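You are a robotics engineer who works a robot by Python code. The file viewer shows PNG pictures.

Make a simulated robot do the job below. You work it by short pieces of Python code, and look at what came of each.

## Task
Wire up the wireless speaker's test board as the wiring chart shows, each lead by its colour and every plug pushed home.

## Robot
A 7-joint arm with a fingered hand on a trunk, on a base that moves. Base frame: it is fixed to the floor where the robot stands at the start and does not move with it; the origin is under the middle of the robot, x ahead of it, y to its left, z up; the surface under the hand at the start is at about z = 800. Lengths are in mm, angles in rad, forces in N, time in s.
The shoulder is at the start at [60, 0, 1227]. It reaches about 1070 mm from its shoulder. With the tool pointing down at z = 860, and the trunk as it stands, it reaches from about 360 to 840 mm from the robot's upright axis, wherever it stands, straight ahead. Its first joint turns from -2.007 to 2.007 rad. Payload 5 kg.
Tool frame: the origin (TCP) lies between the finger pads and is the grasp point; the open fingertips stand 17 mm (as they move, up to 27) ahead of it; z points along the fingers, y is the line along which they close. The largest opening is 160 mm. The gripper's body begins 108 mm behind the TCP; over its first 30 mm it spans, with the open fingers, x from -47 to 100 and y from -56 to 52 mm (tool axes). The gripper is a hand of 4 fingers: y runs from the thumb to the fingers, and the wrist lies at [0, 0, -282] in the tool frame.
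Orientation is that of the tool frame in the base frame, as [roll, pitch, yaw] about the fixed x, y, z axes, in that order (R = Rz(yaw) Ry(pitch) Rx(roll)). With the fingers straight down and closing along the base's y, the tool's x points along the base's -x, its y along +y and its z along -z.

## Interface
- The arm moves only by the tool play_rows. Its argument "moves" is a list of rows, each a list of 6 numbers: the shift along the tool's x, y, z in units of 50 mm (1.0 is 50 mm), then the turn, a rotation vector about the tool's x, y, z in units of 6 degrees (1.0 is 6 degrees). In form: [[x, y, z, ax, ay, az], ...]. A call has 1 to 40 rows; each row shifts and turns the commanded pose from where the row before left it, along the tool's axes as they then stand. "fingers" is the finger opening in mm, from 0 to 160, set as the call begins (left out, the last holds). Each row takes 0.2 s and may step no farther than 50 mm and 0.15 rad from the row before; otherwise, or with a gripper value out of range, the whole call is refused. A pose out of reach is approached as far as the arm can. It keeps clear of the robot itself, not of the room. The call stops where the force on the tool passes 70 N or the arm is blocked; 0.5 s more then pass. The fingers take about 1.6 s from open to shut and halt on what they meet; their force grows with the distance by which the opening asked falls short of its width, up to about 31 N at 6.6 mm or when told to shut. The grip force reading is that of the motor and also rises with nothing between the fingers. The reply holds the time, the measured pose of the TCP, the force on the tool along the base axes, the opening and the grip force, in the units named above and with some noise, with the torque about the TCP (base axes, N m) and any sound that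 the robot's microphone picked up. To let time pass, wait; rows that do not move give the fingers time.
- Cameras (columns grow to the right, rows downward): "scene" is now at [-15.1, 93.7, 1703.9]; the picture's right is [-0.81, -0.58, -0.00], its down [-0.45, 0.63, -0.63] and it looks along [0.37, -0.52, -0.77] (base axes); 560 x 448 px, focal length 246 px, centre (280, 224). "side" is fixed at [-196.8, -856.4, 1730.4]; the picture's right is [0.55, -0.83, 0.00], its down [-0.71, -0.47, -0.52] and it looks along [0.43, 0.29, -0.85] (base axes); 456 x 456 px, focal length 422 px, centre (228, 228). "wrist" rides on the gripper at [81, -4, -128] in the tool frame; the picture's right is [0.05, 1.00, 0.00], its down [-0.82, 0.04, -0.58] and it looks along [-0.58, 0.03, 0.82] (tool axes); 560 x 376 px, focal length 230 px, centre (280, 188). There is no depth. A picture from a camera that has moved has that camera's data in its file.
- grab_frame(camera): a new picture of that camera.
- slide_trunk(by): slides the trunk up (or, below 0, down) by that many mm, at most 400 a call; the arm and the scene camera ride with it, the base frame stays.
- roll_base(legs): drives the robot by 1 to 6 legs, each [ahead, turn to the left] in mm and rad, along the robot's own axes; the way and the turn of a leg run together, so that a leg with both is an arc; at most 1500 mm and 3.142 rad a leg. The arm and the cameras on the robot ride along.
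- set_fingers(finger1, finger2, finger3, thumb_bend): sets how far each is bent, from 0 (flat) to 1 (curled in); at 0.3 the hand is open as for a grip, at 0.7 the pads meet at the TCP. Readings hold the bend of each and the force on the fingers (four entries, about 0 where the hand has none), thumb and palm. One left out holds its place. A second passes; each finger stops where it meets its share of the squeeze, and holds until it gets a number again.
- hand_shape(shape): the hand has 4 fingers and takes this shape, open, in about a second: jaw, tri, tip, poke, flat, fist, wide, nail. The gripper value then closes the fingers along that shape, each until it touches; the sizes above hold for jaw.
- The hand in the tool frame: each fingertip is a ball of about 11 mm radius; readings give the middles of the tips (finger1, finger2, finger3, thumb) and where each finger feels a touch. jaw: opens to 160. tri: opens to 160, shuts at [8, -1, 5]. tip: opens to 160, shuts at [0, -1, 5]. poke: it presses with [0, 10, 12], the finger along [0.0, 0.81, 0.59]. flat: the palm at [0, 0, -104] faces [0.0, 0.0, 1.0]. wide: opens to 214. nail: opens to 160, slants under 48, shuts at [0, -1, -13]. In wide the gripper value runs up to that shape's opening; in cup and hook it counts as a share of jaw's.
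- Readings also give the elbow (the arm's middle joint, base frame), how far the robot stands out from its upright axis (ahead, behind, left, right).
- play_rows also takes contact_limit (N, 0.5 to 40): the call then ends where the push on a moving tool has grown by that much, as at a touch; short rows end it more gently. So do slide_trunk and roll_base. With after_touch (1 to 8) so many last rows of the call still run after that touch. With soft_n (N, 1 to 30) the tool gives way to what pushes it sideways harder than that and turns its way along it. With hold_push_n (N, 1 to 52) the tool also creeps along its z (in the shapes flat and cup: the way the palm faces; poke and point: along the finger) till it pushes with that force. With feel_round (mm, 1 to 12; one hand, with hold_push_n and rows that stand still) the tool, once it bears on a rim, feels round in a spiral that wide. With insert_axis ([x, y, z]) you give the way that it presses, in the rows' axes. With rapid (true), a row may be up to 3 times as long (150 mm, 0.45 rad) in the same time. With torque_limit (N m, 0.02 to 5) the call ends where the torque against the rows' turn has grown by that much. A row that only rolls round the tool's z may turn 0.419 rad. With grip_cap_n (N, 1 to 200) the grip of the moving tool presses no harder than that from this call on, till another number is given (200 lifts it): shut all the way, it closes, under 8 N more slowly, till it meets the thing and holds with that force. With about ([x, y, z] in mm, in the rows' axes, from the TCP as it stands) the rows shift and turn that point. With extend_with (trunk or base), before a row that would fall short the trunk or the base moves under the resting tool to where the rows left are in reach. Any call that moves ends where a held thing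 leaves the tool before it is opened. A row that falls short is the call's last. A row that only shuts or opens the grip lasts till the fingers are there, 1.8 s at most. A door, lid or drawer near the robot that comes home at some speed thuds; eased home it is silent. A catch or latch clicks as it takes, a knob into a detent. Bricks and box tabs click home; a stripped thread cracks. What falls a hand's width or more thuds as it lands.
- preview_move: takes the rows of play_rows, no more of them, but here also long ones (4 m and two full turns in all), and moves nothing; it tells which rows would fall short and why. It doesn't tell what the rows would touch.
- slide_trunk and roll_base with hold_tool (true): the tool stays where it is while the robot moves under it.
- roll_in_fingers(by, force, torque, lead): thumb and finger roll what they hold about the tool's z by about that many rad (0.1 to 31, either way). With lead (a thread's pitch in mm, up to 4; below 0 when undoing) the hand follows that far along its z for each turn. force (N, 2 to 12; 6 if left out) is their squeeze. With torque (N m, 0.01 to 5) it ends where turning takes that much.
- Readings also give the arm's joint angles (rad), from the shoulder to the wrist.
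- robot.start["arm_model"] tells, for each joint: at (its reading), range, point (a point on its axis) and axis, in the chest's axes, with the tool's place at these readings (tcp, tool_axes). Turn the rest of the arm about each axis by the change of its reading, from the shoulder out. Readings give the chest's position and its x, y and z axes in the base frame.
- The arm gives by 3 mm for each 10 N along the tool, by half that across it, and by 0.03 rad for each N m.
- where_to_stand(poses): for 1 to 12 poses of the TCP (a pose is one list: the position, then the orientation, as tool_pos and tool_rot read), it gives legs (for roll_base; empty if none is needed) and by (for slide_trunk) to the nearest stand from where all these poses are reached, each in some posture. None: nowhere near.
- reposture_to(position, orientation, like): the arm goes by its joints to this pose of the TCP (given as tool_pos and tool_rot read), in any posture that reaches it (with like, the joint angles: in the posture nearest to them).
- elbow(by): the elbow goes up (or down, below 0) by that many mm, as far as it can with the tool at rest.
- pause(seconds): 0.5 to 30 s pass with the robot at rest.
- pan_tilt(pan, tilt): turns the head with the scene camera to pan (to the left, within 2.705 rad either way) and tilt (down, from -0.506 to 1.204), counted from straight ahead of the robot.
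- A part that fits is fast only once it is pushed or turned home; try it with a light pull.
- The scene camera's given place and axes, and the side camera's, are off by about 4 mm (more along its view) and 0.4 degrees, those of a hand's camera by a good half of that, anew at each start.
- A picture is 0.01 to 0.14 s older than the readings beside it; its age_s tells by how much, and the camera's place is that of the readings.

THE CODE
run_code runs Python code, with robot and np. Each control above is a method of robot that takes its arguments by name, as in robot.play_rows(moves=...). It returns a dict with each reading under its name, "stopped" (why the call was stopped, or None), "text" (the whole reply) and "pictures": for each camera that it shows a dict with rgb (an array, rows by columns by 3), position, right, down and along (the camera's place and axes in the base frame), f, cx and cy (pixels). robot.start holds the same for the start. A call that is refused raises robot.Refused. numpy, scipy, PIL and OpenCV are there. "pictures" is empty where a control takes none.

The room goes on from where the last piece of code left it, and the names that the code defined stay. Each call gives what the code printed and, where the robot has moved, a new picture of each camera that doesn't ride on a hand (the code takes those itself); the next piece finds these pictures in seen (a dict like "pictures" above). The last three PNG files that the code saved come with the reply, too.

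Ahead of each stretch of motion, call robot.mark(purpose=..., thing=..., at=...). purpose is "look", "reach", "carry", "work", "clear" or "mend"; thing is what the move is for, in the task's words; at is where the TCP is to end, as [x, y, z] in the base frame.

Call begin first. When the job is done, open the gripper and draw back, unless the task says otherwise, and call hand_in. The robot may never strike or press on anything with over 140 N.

Request:
begin()

```text
The code runs in /workdir/runs/start0.
time: 0.0
tool_pos: [23.3, -471.3, 1092.6]
tool_rot: [-3.14, 0.001, 3.141]
wrist_force: [-0.1, -0.1, -0.4]
moment: [0.02, 0.03, 0.0]
finger_gap: 159.9
gripper_force: 0.1
shape: jaw
bend: [0.3, 0.3, 0.3, 0.3]
finger forces: [0.0, 0.1, 0.0, 0.0, 0.1, 0.0]
fingertips: [[30.2, 90.0, 7.0], [0.3, 90.8, 6.8], [-29.9, 90.3, 6.8], [-0.6, -92.6, 4.1]]
joint angles: [1.141, 0.311, -0.585, 1.979, -0.072, 1.066, 2.59]
elbow: [102.5, -144.3, 1585.4]
trunk travel left (down, up): [-836.0, 154.0]
robot x, y, heading: [-2.2, 0.8, -0.004]
stands out: [302.0, 302.0, 345.0, 578.0]
chest position: [-0.0, 0.5, 1227.7]
chest axes: [[1.0, 0.0, 0.0], [0.0, 1.0, 0.0001], [0.0, -0.0001, 1.0]]
head pan, tilt: [-0.951, 0.885]
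at 0 s; pictures: scene, side
```

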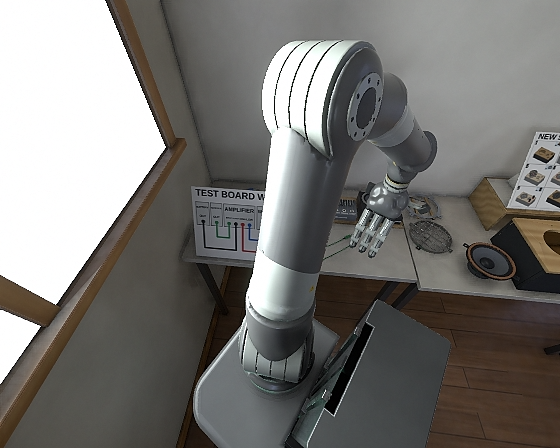

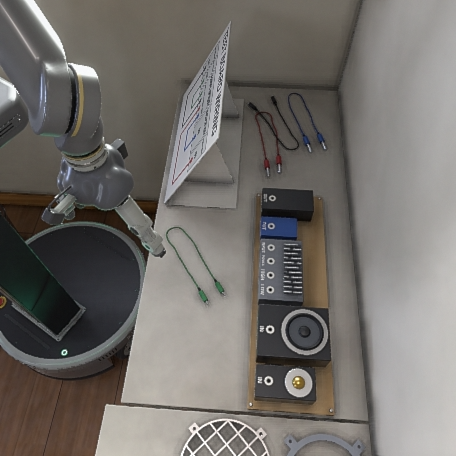

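```python
import numpy as np, cv2, json
from PIL import Image
print({k:v for k,v in robot.start.items() if k not in ('pictures','text')})
def save(p,name,scale=2,crop=None):
    im=p['rgb'] if isinstance(p,dict) else p
    im=np.asarray(im).astype(np.uint8)
    if crop is not None:
        x0,y0,x1,y1=crop; im=im[y0:y1,x0:x1]
    im=cv2.resize(im,None,fx=scale,fy=scale,interpolation=cv2.INTER_CUBIC)
    Image.fromarray(im).save(name)
r=robot.grab_frame(camera='wrist')
print(r.keys()); 
w=r['pictures']['wrist']
print({k:v for k,v in w.items() if k!='rgb'})
save(w,'w.png',2)
s=robot.start['pictures']
for c in s: print(c,{k:v for k,v in s[c].items() if k!='rgb'})
save(s['side'],'side.png',3)
save(s['scene'],'scene.png',4,(180,150,460,300))
```

```text
{'stopped': None, 'time': 0.0, 'tool_pos': [23.3, -471.3, 1092.6], 'tool_rot': [-3.14, 0.001, 3.141], 'wrist_force': [-0.1, -0.1, -0.4], 'moment': [0.02, 0.03, 0.0], 'finger_gap': 159.9, 'gripper_force': 0.1, 'shape': 'jaw', 'bend': [0.3, 0.3, 0.3, 0.3], 'finger forces': [0.0, 0.1, 0.0, 0.0, 0.1, 0.0], 'fingertips': [[30.2, 90.0, 7.0], [0.3, 90.8, 6.8], [-29.9, 90.3, 6.8], [-0.6, -92.6, 4.1]], 'joint angles': [1.141, 0.311, -0.585, 1.979, -0.072, 1.066, 2.59], 'elbow': [102.5, -144.3, 1585.4], 'trunk travel left (down, up)': [-836.0, 154.0], 'robot x, y, heading': [-2.2, 0.8, -0.004], 'stands out': [302.0, 302.0, 345.0, 578.0], 'chest position': [-0.0, 0.5, 1227.7], 'chest axes': [[1.0, 0.0, 0.0], [0.0, 1.0, 0.0001], [0.0, -0.0001, 1.0]], 'head pan, tilt': [-0.951, 0.885], 'arm_model': {'at': [1.14092, 0.31102, -0.58451, 1.97955, -0.07191, 1.06622, 2.58937], 'range': [[-1.95477, 1.95477], [-0.31416, 2.70526], [-2.56563, 2.56563], [0.03491, 2.56563], [-2.86234, 2.86234], [-2.86234, 2.86234], [-3.00197, 3.00197]], 'point': [[60.0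, 0.1, -99.9], [60.0, 0.1, 0.1], [74.8, -32.2, 110.6], [102.6, -145.1, 358.3], [78.5, -266.1, 311.8], [23.1, -470.0, 148.1], [23.1, -470.0, 78.1]], 'axis': [[0.0, -0.0001, -1.0], [0.909, 0.4168, 0.0], [0.1275, -0.278, 0.9521], [0.977, -0.1299, -0.1688], [-0.2073, -0.7628, -0.6125], [0.7371, -0.4544, -0.5002], [-0.0001, -0.0002, -1.0]], 'slides': [False, False, False, False, False, False, False], 'tcp': [23.0, -470.1, -133.6], 'tool_axes': [[-1.0, 0.0, 0.0001], [0.0, 1.0, -0.0002], [-0.0001, -0.0002, -1.0]]}}
dict_keys(['stopped', 'text', 'taken', 'pictures'])
{'position': array([ -58.4, -475.4, 1220.3]), 'right': array([-0.0515,  0.9987, -0.001 ]), 'down': array([0.8147, 0.0427, 0.5782]), 'along': array([ 0.5775,  0.029 , -0.8158]), 'f': 229.6, 'cx': 280.0, 'cy': 188.0, 'age_s': 0.038}
scene {'position': array([ -15.1,   93.7, 1703.9]), 'right': array([-8.137e-01, -5.814e-01, -1.000e-04]), 'down': array([-0.4499,  0.6297, -0.6333]), 'along': array([ 0.3682, -0.5153, -0.7739]), 'f': 245.8, 'cx': 280.0, 'cy': 224.0, 'age_s': 0.04}
wrist {'position': array([ -58.4, -475.4, 1220.3]), 'right': array([-0.0515,  0.9987, -0.001 ]), 'down': array([0.8147, 0.0427, 0.5782]), 'along': array([ 0.5775,  0.029 , -0.8158]), 'f': 229.6, 'cx': 280.0, 'cy': 188.0, 'age_s': 0.038}
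side {'position': array([-196.8, -856.4, 1730.4]), 'right': array([ 0.5503, -0.835 ,  0.    ]), 'down': array([-0.7135, -0.4702, -0.5194]), 'along': array([ 0.4337,  0.2858, -0.8546]), 'f': 421.5, 'cx': 228.0, 'cy': 228.0, 'age_s': 0.097}
at 0 s; pictures: w.png, side.png, scene.png
```

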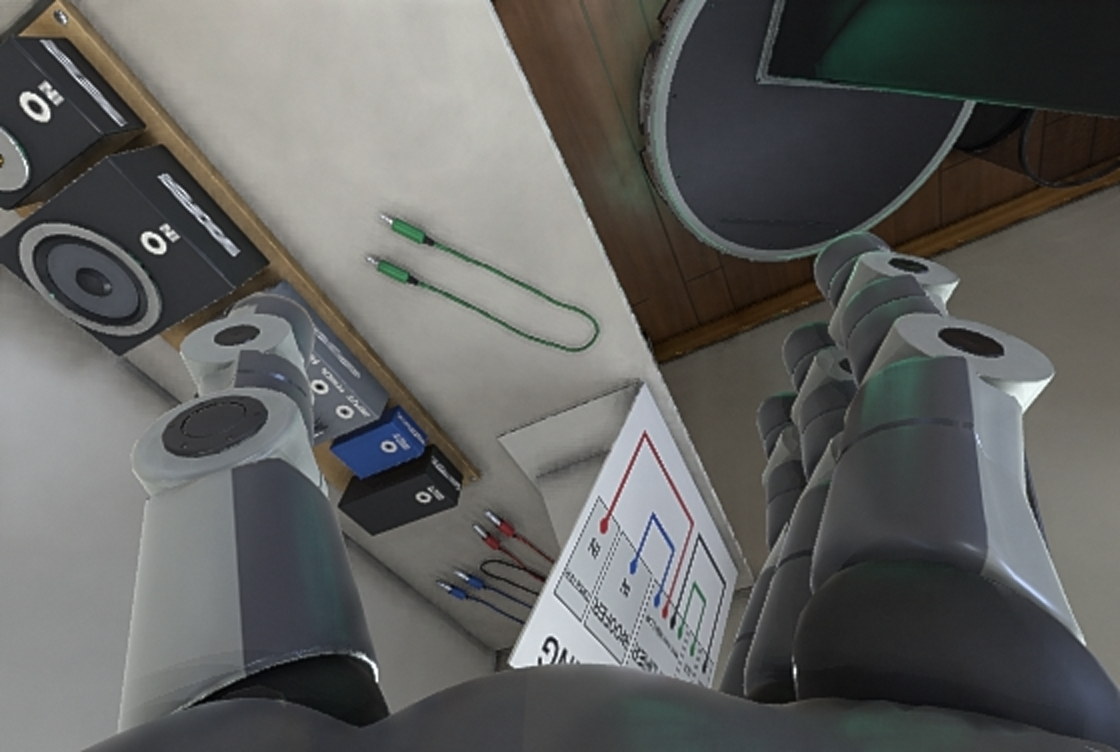

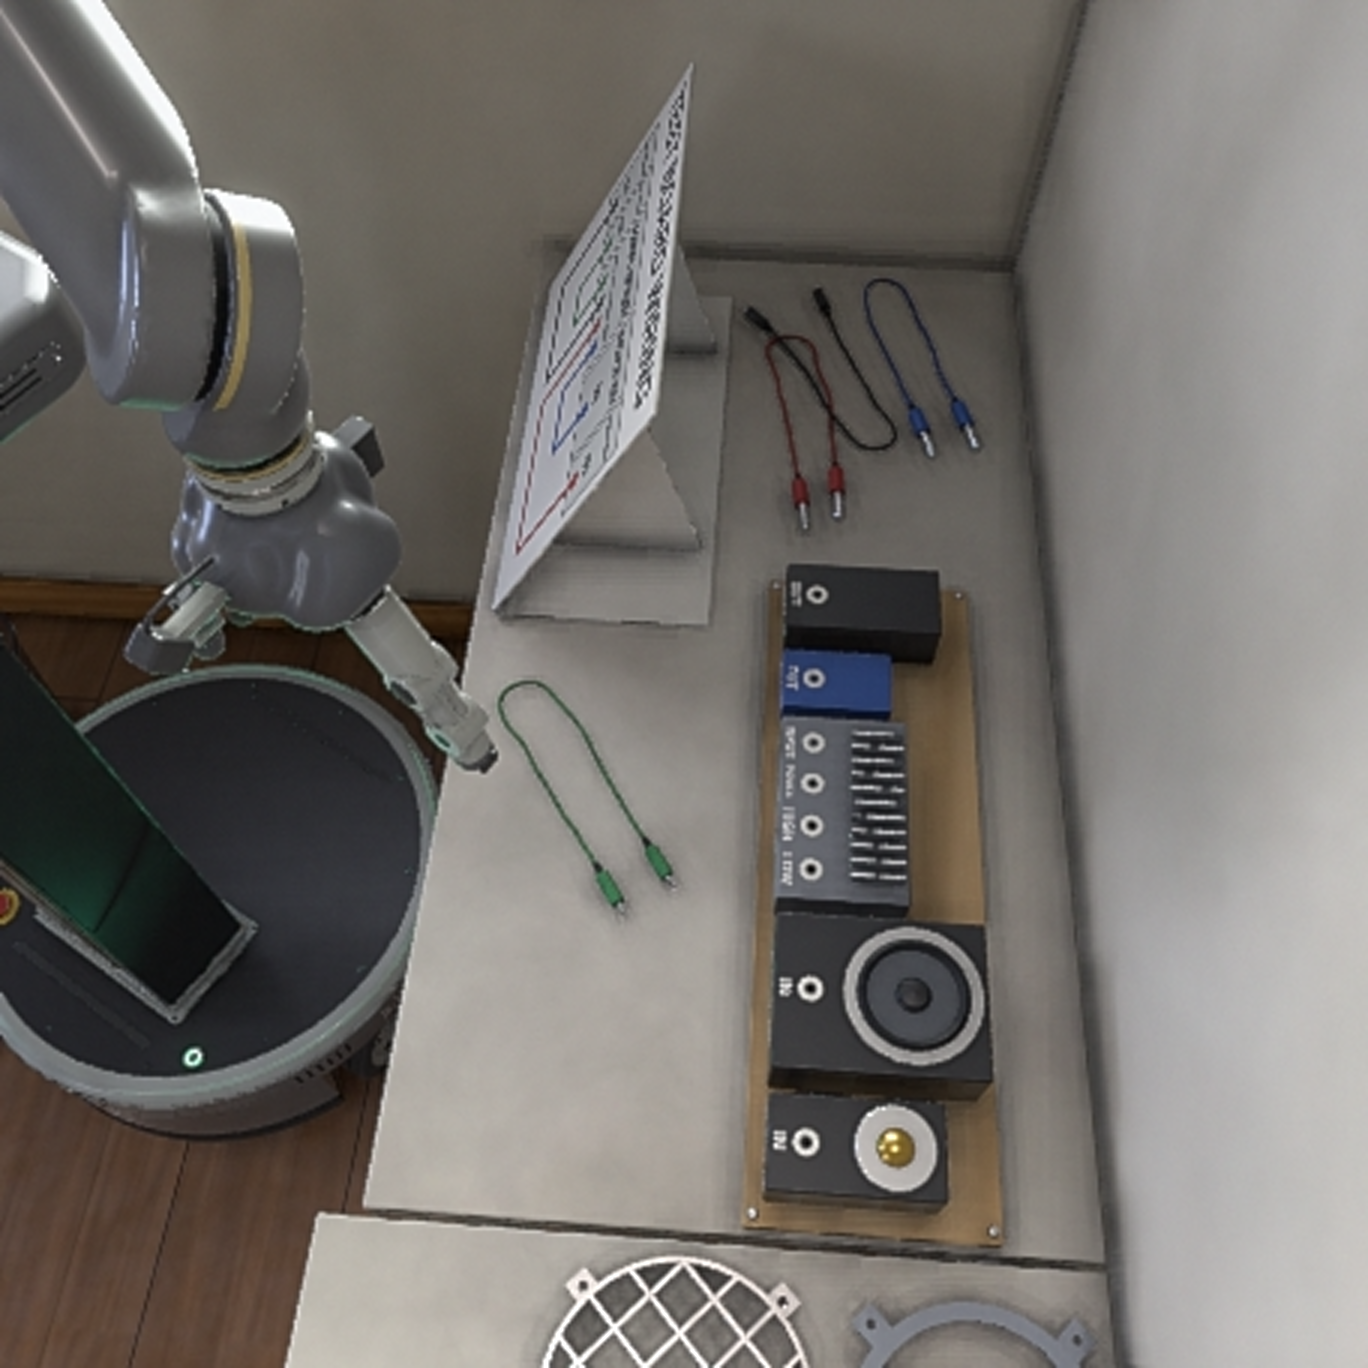

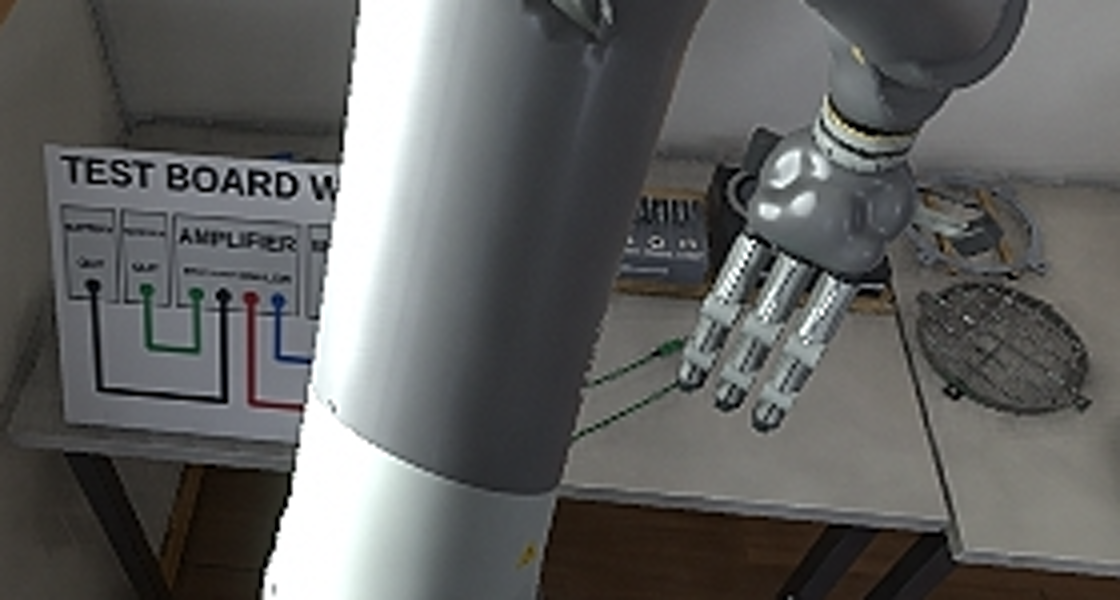

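```python
from scipy.spatial.transform import Rotation as Rot
def grab(cam,n=8):
    ims=[];p=None
    for i in range(n):
        p=robot.grab_frame(camera=cam)['pictures'][cam]; ims.append(np.asarray(p['rgb']).astype(float))
    p=dict(p); p['rgb']=np.clip(np.mean(ims,0),0,255).round().astype(np.uint8); p['fl']=np.mean(ims,0)
    return p
def ray(p,u,v):
    d=np.array(p['along'])+np.array(p['right'])*(u-p['cx'])/p['f']+np.array(p['down'])*(v-p['cy'])/p['f']
    return np.array(p['position'],float),d/np.linalg.norm(d)
def onz(p,u,v,z):
    o,d=ray(p,u,v); return o+d*(z-o[2])/d[2]
def proj(p,X):
    X=np.asarray(X,float)-np.array(p['position'])
    zc=X@np.array(p['along'])
    return np.stack([p['cx']+p['f']*(X@np.array(p['right']))/zc,p['cy']+p['f']*(X@np.array(p['down']))/zc],-1)
def tri(obs):
    A=np.zeros((3,3));b=np.zeros(3)
    for p,u,v in obs:
        o,d=ray(p,u,v);M=np.eye(3)-np.outer(d,d);A+=M;b+=M@o
    X=np.linalg.solve(A,b)
    return X,[np.round(proj(p,X)-[u,v],2) for p,u,v in obs]
def ortho(p,x0,x1,y0,y1,z,s=1.5,grid=50):
    xs=np.arange(x0,x1,1/s);ys=np.arange(y1,y0,-1/s)
    X,Y=np.meshgrid(xs,ys);P=np.stack([X,Y,np.full_like(X,z)],-1)
    uv=proj(p,P).astype(np.float32)
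    im=cv2.remap(np.asarray(p['rgb']),uv[...,0]-0.5,uv[...,1]-0.5,cv2.INTER_CUBIC)
    im=np.ascontiguousarray(im)
    if grid:
        for gx in range(int(np.ceil(x0/grid))*grid,int(x1),grid):
            c=int((gx-x0)*s);cv2.line(im,(c,0),(c,8),(255,255,0),1);cv2.putText(im,str(gx),(c-12,20),0,0.38,(255,255,0),1)
            for gy in range(int(np.ceil(y0/grid))*grid,int(y1),grid):
                cv2.drawMarker(im,(c,int((y1-gy)*s)),(255,255,0),cv2.MARKER_CROSS,5,1)
        for gy in range(int(np.ceil(y0/grid))*grid,int(y1),grid):
            cv2.putText(im,str(gy),(2,int((y1-gy)*s)+4),0,0.38,(255,255,0),1)
    return im
S0=grab('side',12);W0=grab('wrist',12);C0=grab('scene',12)
print(np.abs(S0['fl']-s['side']['rgb']).mean())
Image.fromarray(ortho(S0,-300,800,-1100,-150,800,1.2)).save('o1.png')
Image.fromarray(ortho(W0,-300,800,-1100,-150,800,1.2)).save('o2.png')
save(S0,'a.png',8,(235,85,345,185))
```

```text
0.6351516278513047
at 0 s; pictures: o1.png, o2.png, a.png
```

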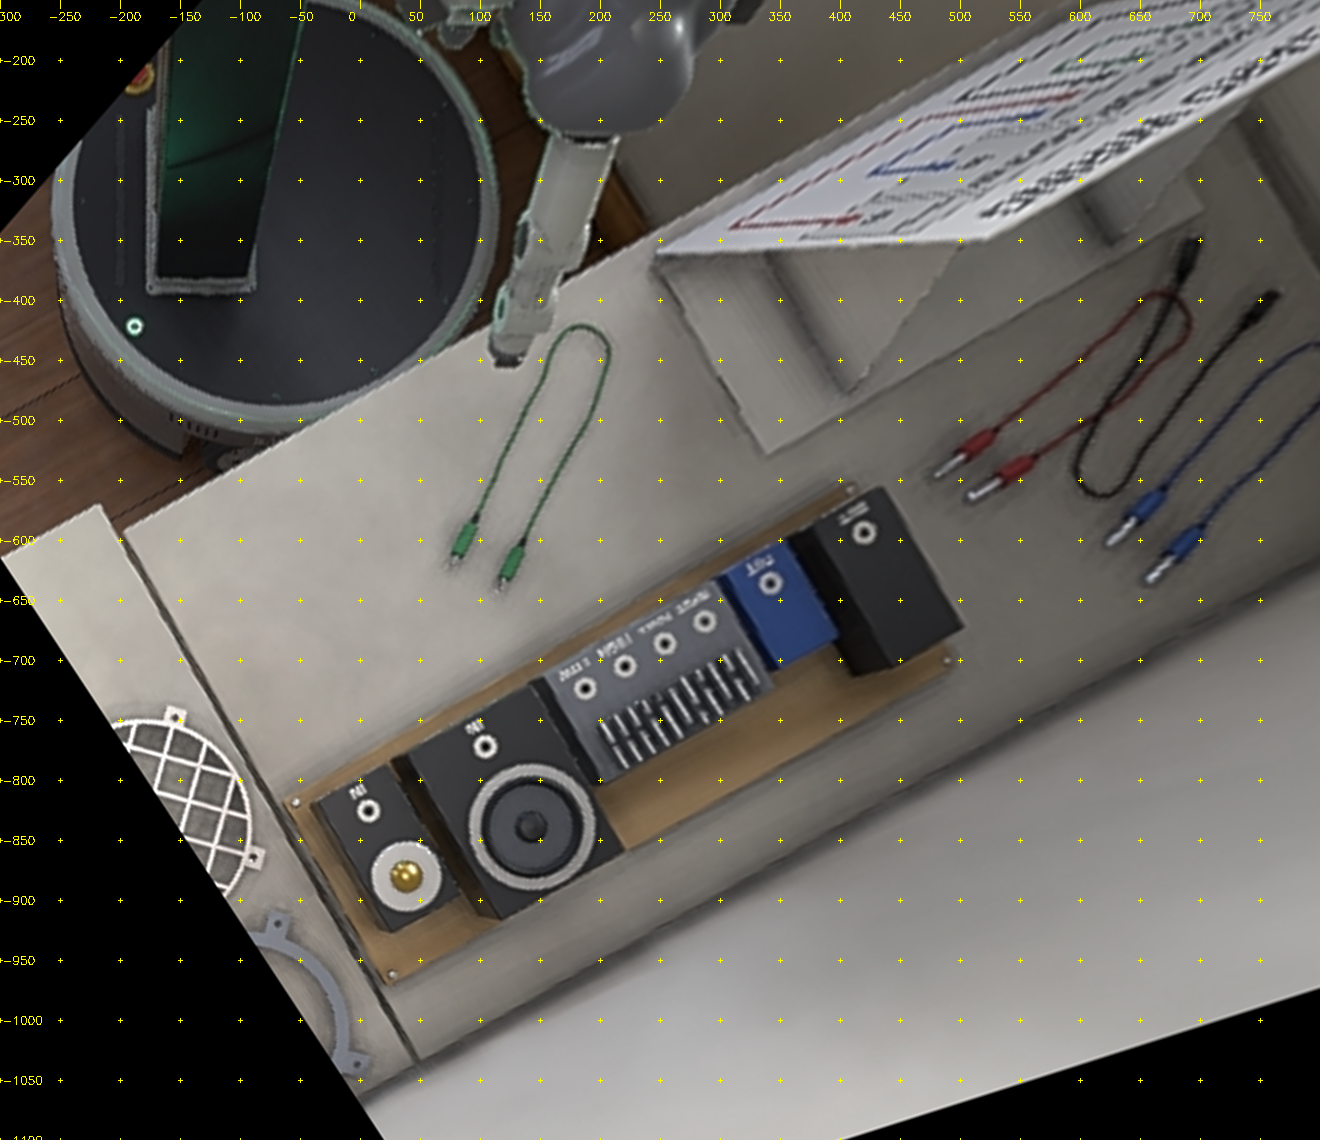

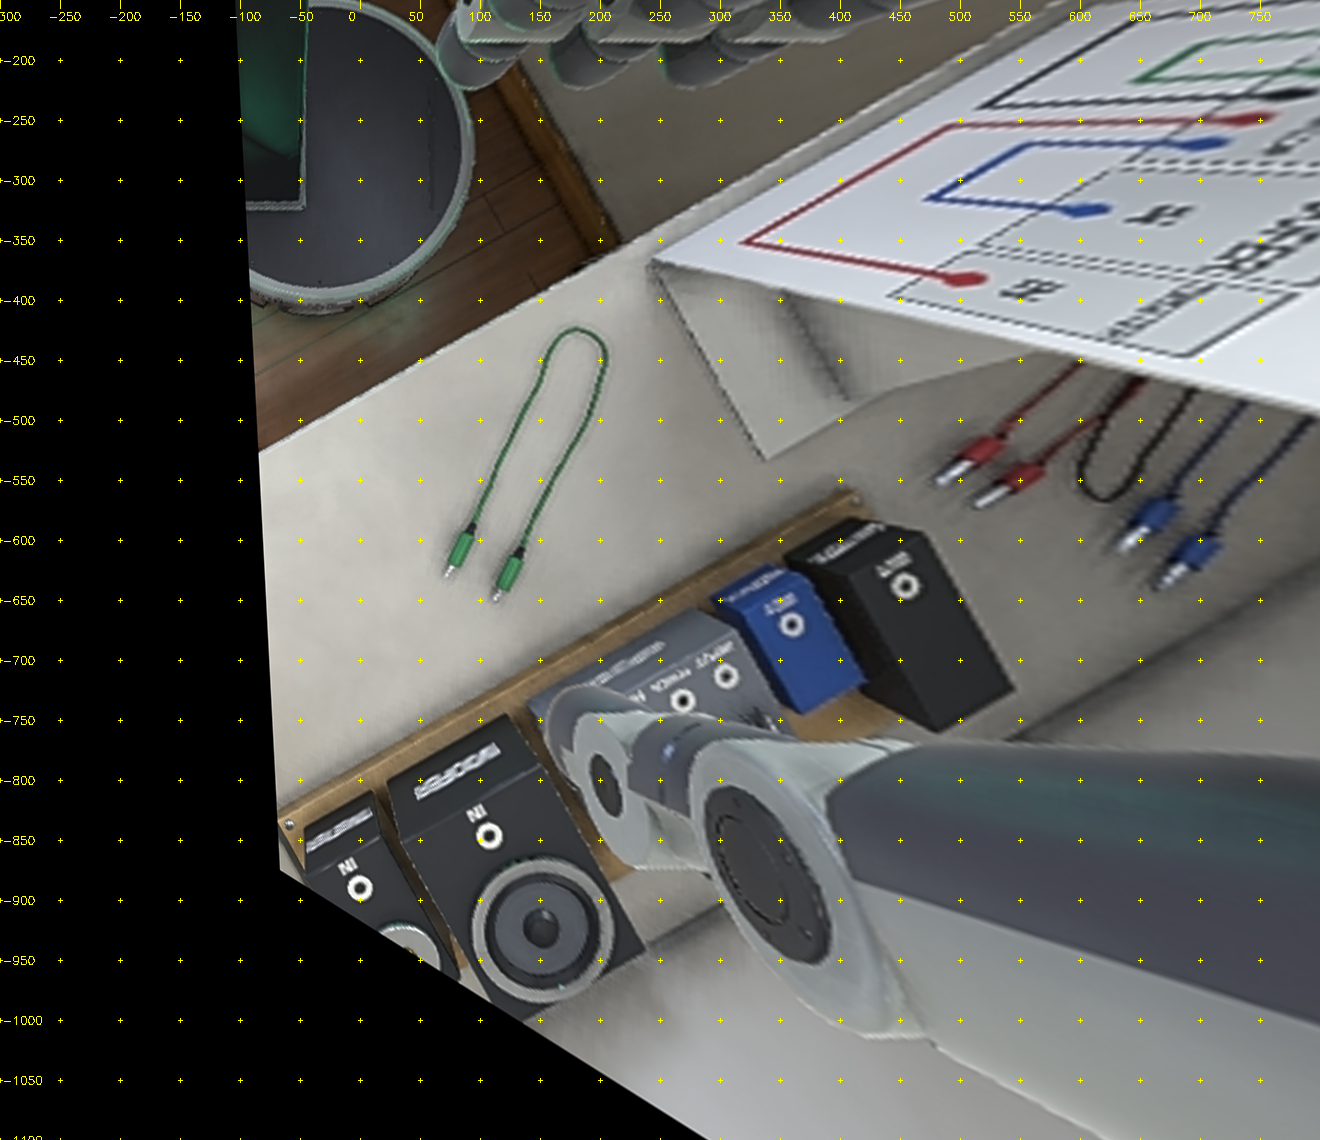

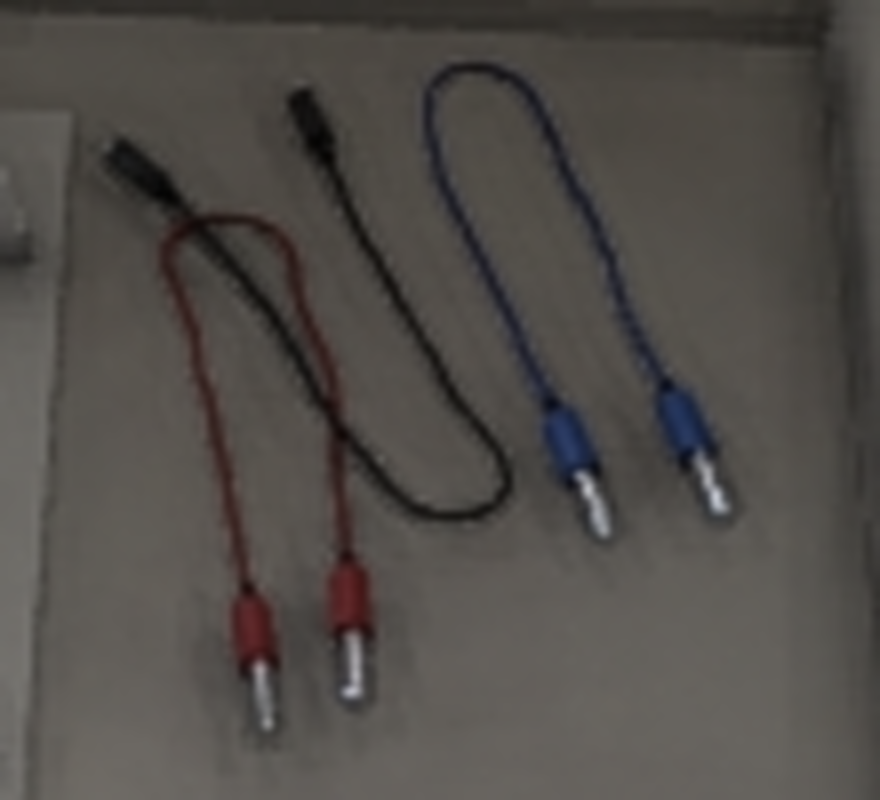

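```python
def zoom(p,name,crop,scale,step=10,gamma=1.0,marks=None):
    x0,y0,x1,y1=crop
    im=np.asarray(p['rgb'])[y0:y1,x0:x1].astype(float)
    if gamma!=1: im=255*(im/255)**gamma
    im=cv2.resize(im.astype(np.uint8),None,fx=scale,fy=scale,interpolation=cv2.INTER_CUBIC)
    im=np.ascontiguousarray(im)
    if step:
        for u in range(int(np.ceil(x0/step))*step,x1,step):
            c=int((u-x0)*scale);cv2.line(im,(c,0),(c,6),(255,255,0),1);cv2.putText(im,str(u),(c-10,18),0,0.35,(255,255,0),1)
        for v in range(int(np.ceil(y0/step))*step,y1,step):
            c=int((v-y0)*scale);cv2.line(im,(0,c),(6,c),(255,255,0),1);cv2.putText(im,str(v),(8,c+4),0,0.35,(255,255,0),1)
    if marks is not None:
        for m in np.atleast_2d(marks):
            cv2.drawMarker(im,(int(round((m[0]-x0)*scale-0.5)),int(round((m[1]-y0)*scale-0.5))),(255,0,255),cv2.MARKER_CROSS,9,1)
    if name: Image.fromarray(im).save(name)
    return im
zoom(S0,'a.png',(240,180,345,420),5)
zoom(W0,'b.png',(0,0,310,310),4,20)
zoom(W0,'c.png',(245,180,380,350),7)
```

```text
at 0 s; pictures: a.png, b.png, c.png
```

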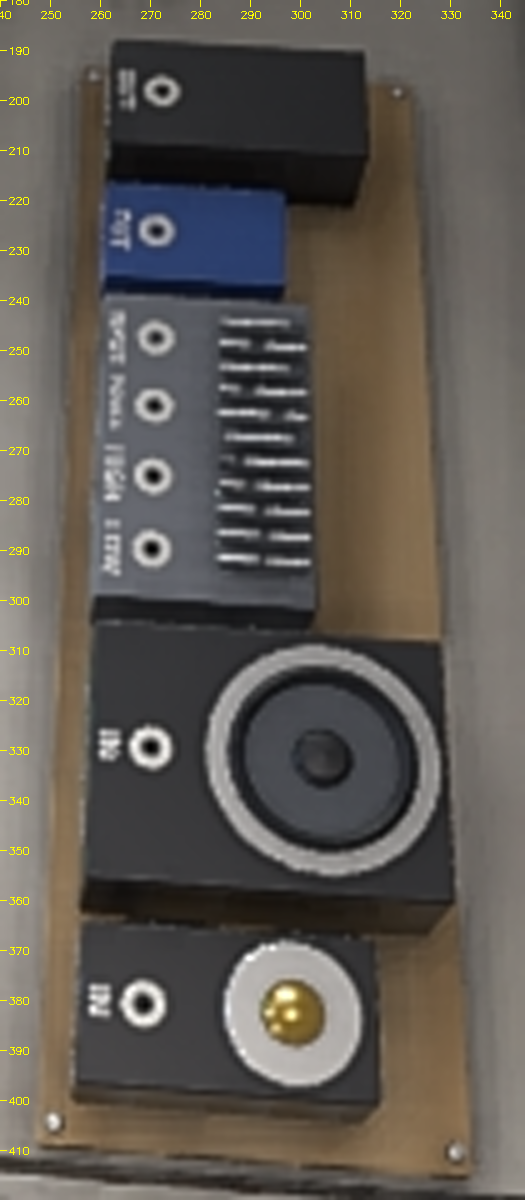

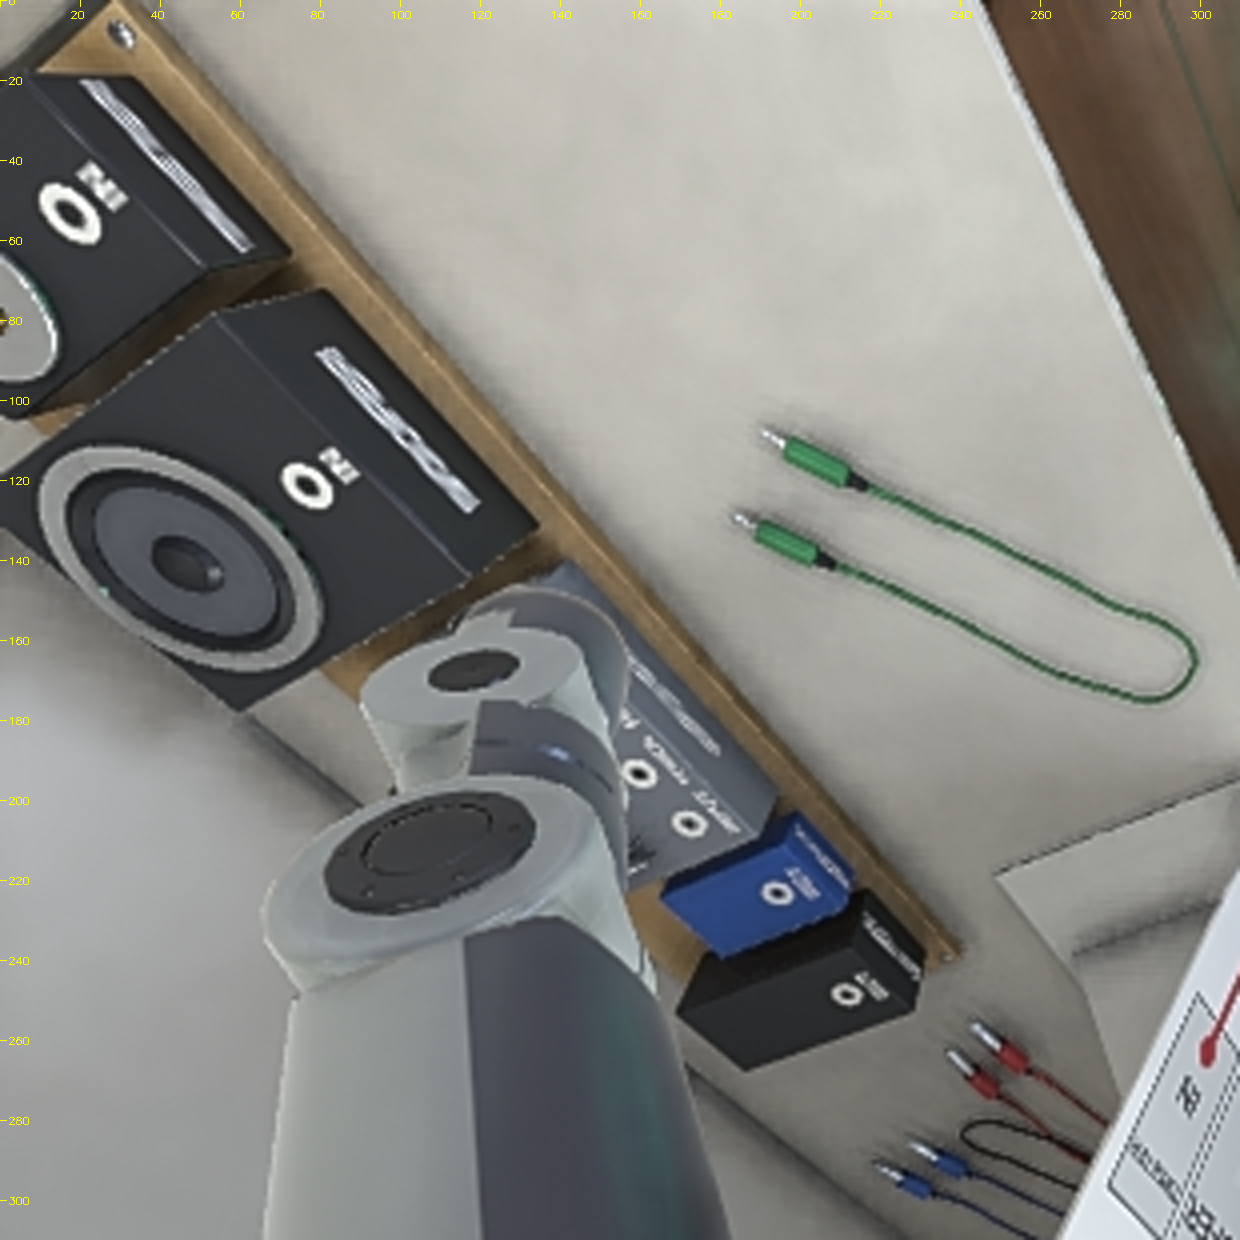

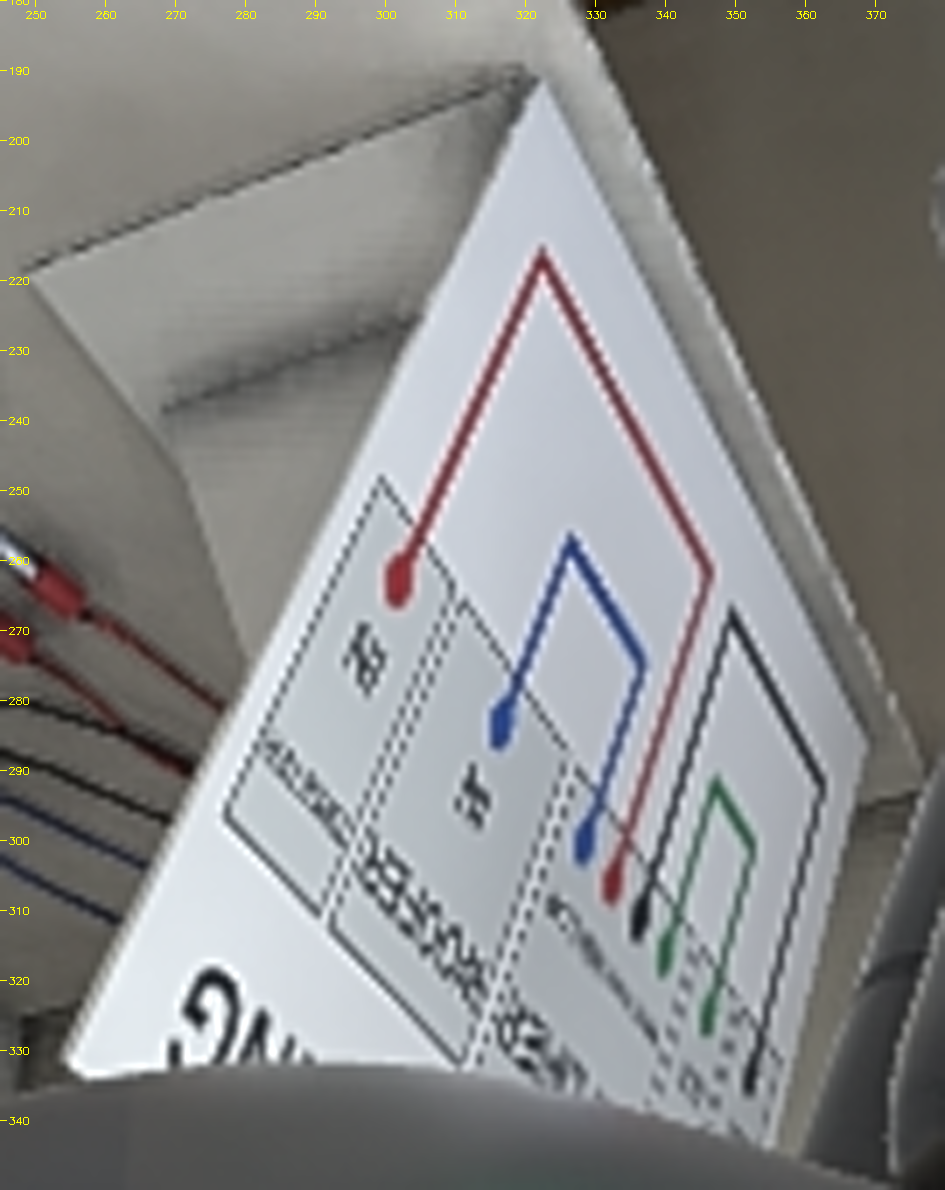

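```python
def ringc(p,u,v,r):
    g=np.asarray(p.get('fl',p['rgb']),float).min(2)
    for it in range(4):
        Y,X=np.mgrid[0:g.shape[0],0:g.shape[1]]+0.5
        m=(X-u)**2+(Y-v)**2<r*r
        lo=np.percentile(g[m],25);hi=g[m].max()
        wt=np.clip(g-(lo+0.35*(hi-lo)),0,0.4*(hi-lo))*m
        u=(wt*X).sum()/wt.sum();v=(wt*Y).sum()/wt.sum()
    return u,v
sp={'bat':(272.4,198.2),'rec':(271.2,226.2),'inp':(271.1,247.6),'pow':(270.9,261),'high':(270.7,275),'low':(270.3,289.8),'woo':(270.2,329.5),'twe':(268.6,380.8)}
wp={'bat':(211.7,248.7),'rec':(194.2,223.4),'inp':(172.2,206),'pow':(159.8,193.5),'woo':(77,121.6),'twe':(17.7,53.4)}
for k in sp:
    a=ringc(S0,*sp[k],5.0)
    if k in wp:
        b=wp[k]
        X,e=tri([(S0,*a),(W0,*b)]);print(k,np.round(a,1),X.round(1),e)
    else: print(k,np.round(a,1))
# screws
for a,b in [((250.6,404.3),(30.3,8.3)),((258.8,195.3),(236.7,239.5))]:
    X,e=tri([(S0,*a),(W0,*b)]);print('screw',X.round(1),e)
# chart corners
for n,a,b in [('chart bottom right',(164.7,203.3),(322.5,190.7)),('chart top right',(218,140),(254,331)),('base corner',(236.5,207.7),(249,218.3))]:
    X,e=tri([(S0,*a),(W0,*b)]);print(n,X.round(1),e)
X,e=tri([(S0,230.6,21.5),(C0,180+45/4,150+144/4)]);print('chart top left',X.round(1),e)
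zoom(S0,'a.png',(155,215,240,315),10)
zoom(W0,'b.png',(175,95,225,150),18)
```

```text
bat [272.4 198.2] [ 375.6 -612.7  865.4] [array([0.04, 0.37]), array([0.17, 0.32])]
rec [271.3 226.1] [ 312.4 -647.8  848.9] [array([-0.01,  0.48]), array([0.2 , 0.47])]
inp [271.3 247.7] [ 255.4 -680.3  858.7] [array([-0.05,  0.45]), array([0.17, 0.47])]
pow [270.8 261.1] [ 223.7 -697.2  859.6] [array([-0.09,  0.48]), array([0.17, 0.53])]
high [270.4 275.2]
low [270.4 289.7]
woo [270.2 329.5] [  78.3 -778.9  876.5] [array([-0.22,  0.46]), array([0.15, 0.69])]
twe [268.7 381. ] [  -8.3 -827.7  863.1] [array([-0.29,  0.42]), array([0.16, 0.81])]
screw [ -58.4 -818.6  821.9] [array([-0.42,  0.5 ]), array([0.17, 1.12])]
screw [ 397.  -563.4  815.5] [array([0.04, 0.33]), array([0.16, 0.28])]
chart bottom right [ 245.8 -361.7  797.4] [array([0.13, 0.9 ]), array([0.56, 0.9 ])]
chart top right [ 311.7 -495.5 1065.1] [array([-0.16, -0.32]), array([-0.35, -0.45])]
base corner [ 337.9 -531.2  800.2] [array([0.05, 1.01]), array([0.48, 0.95])]
chart top left [ 678.3 -288.  1063. ] [array([ 0.04, -0.01]), array([0.03, 0.03])]
at 0 s; pictures: a.png, b.png
```

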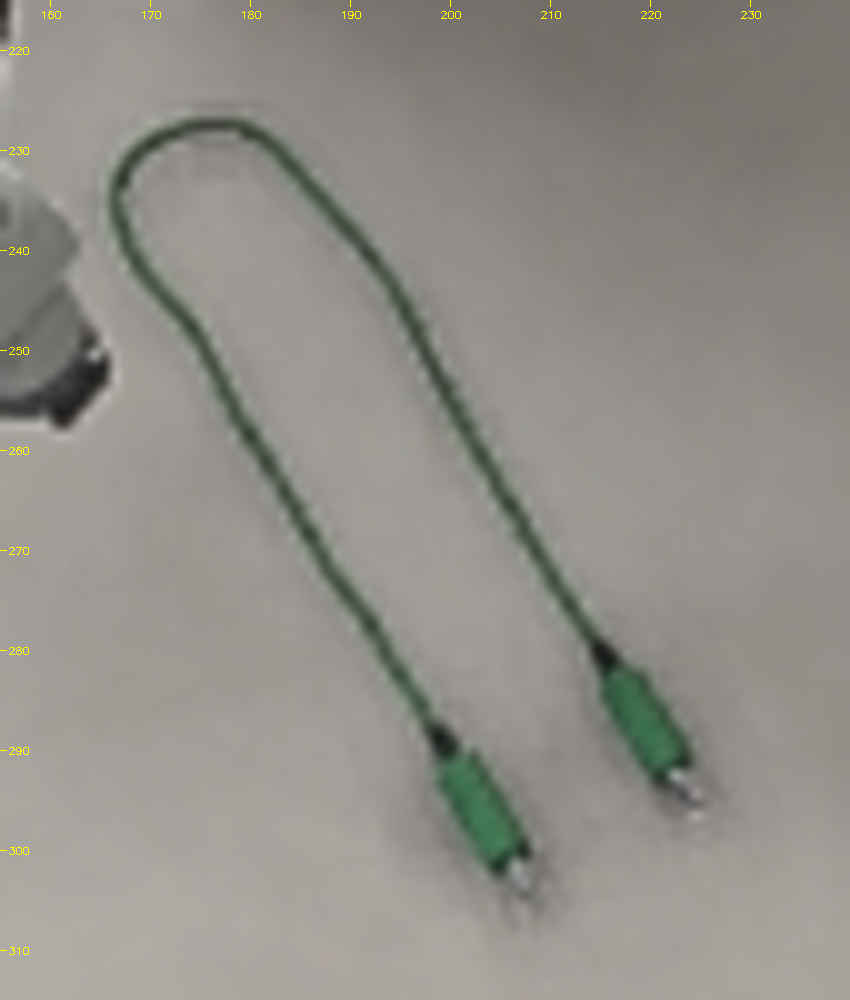

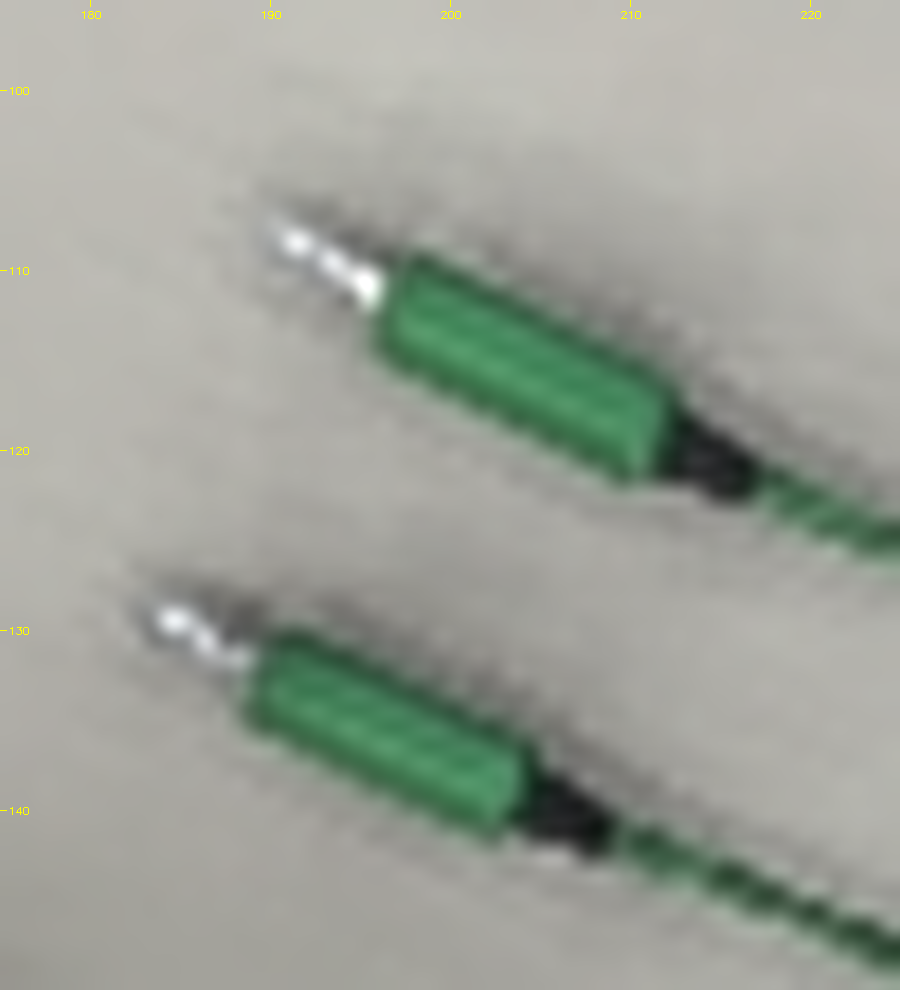

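```python
TH=np.radians(29.27)
U=np.array([np.cos(TH),np.sin(TH),0]);V=np.array([-np.sin(TH),np.cos(TH),0]);Z=np.array([0,0,1.])
TB=np.stack([U,V,Z],1)   # table->base
def t2b(p): return np.asarray(p,float)@TB.T
def b2t(p): return np.asarray(p,float)@TB
def orthoT(p,x0,x1,y0,y1,z,s=1.5,grid=50,gamma=1.0,marks=None):
    xs=x0+(np.arange(int((x1-x0)*s))+0.5)/s;ys=y1-(np.arange(int((y1-y0)*s))+0.5)/s
    X,Y=np.meshgrid(xs,ys);P=t2b(np.stack([X,Y,np.full_like(X,z)],-1))
    uv=proj(p,P).astype(np.float32)
    src=np.asarray(p['rgb'])
    if gamma!=1: src=(255*(src/255.)**gamma).astype(np.uint8)
    im=cv2.remap(src,uv[...,0]-0.5,uv[...,1]-0.5,cv2.INTER_CUBIC)
    im[((P-p['position'])@p['along'])<=0]=0
    im=np.ascontiguousarray(im)
    if grid:
        for gx in range(int(np.ceil(x0/grid))*grid,int(x1),grid):
            c=int((gx-x0)*s);cv2.line(im,(c,0),(c,8),(255,255,0),1);cv2.putText(im,str(gx),(c-12,20),0,0.38,(255,255,0),1)
            for gy in range(int(np.ceil(y0/grid))*grid,int(y1),grid):
                cv2.drawMarker(im,(c,int((y1-gy)*s)),(255,255,0),cv2.MARKER_CROSS,5,1)
        for gy in range(int(np.ceil(y0/grid))*grid,int(y1),grid):
            cv2.putText(im,str(gy),(2,int((y1-gy)*s)+4),0,0.38,(255,255,0),1)
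    if marks is not None:
        for m in np.atleast_2d(marks):
            cv2.drawMarker(im,(int((m[0]-x0)*s),int((y1-m[1])*s)),(255,0,255),cv2.MARKER_TILTED_CROSS,9,1)
    return im
Image.fromarray(orthoT(S0,-550,700,-1000,-350,803,1.2,gamma=0.8)).save('o1.png')
Image.fromarray(orthoT(S0,100,600,-950,-550,806,2.6,gamma=0.7)).save('o2.png')
SOCK={'bat':[375.6,-612.7,865.4],'rec':[312.4,-647.8,848.9],'inp':[255.4,-680.3,858.7],'pow':[223.7,-697.2,859.6],'woo':[78.3,-778.9,876.5],'twe':[-8.3,-827.7,863.1]}
for k,v in SOCK.items(): print(k,b2t(v).round(1))
for n,v in [('chart br',[245.8,-361.7,797.4]),('tr',[311.7,-495.5,1065.1]),('tl',[678.3,-288,1063]),('basec',[337.9,-531.2,800]),('tcp',[23.3,-471.3,1092.6])]: print(n,b2t(v).round(1))
print(robot.start['text'])
```

```text
bat [  28.1 -718.1  865.4]
rec [ -44.2 -717.8  848.9]
inp [-109.8 -718.3  858.7]
pow [-145.7 -717.6  859.6]
woo [-312.5 -717.7  876.5]
twe [-411.9 -718.   863.1]
chart br [  37.6 -435.7  797.4]
tr [  29.6 -584.6 1065.1]
tl [ 450.9 -582.9 1063. ]
basec [  35.  -628.6  800. ]
tcp [-210.1 -422.5 1092.6]
time: 0.0
tool_pos: [23.3, -471.3, 1092.6]
tool_rot: [-3.14, 0.001, 3.141]
wrist_force: [-0.1, -0.1, -0.4]
moment: [0.02, 0.03, 0.0]
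finger_gap: 159.9
gripper_force: 0.1
shape: jaw
bend: [0.3, 0.3, 0.3, 0.3]
finger forces: [0.0, 0.1, 0.0, 0.0, 0.1, 0.0]
fingertips: [[30.2, 90.0, 7.0], [0.3, 90.8, 6.8], [-29.9, 90.3, 6.8], [-0.6, -92.6, 4.1]]
joint angles: [1.141, 0.311, -0.585, 1.979, -0.072, 1.066, 2.59]
elbow: [102.5, -144.3, 1585.4]
trunk travel left (down, up): [-836.0, 154.0]
robot x, y, heading: [-2.2, 0.8, -0.004]
stands out: [302.0, 302.0, 345.0, 578.0]
chest position: [-0.0, 0.5, 1227.7]
chest axes: [[1.0, 0.0, 0.0], [0.0, 1.0, 0.0001], [0.0, -0.0001, 1.0]]
head pan, tilt: [-0.951, 0.885]
at 0 s; pictures: o1.png, o2.png
```

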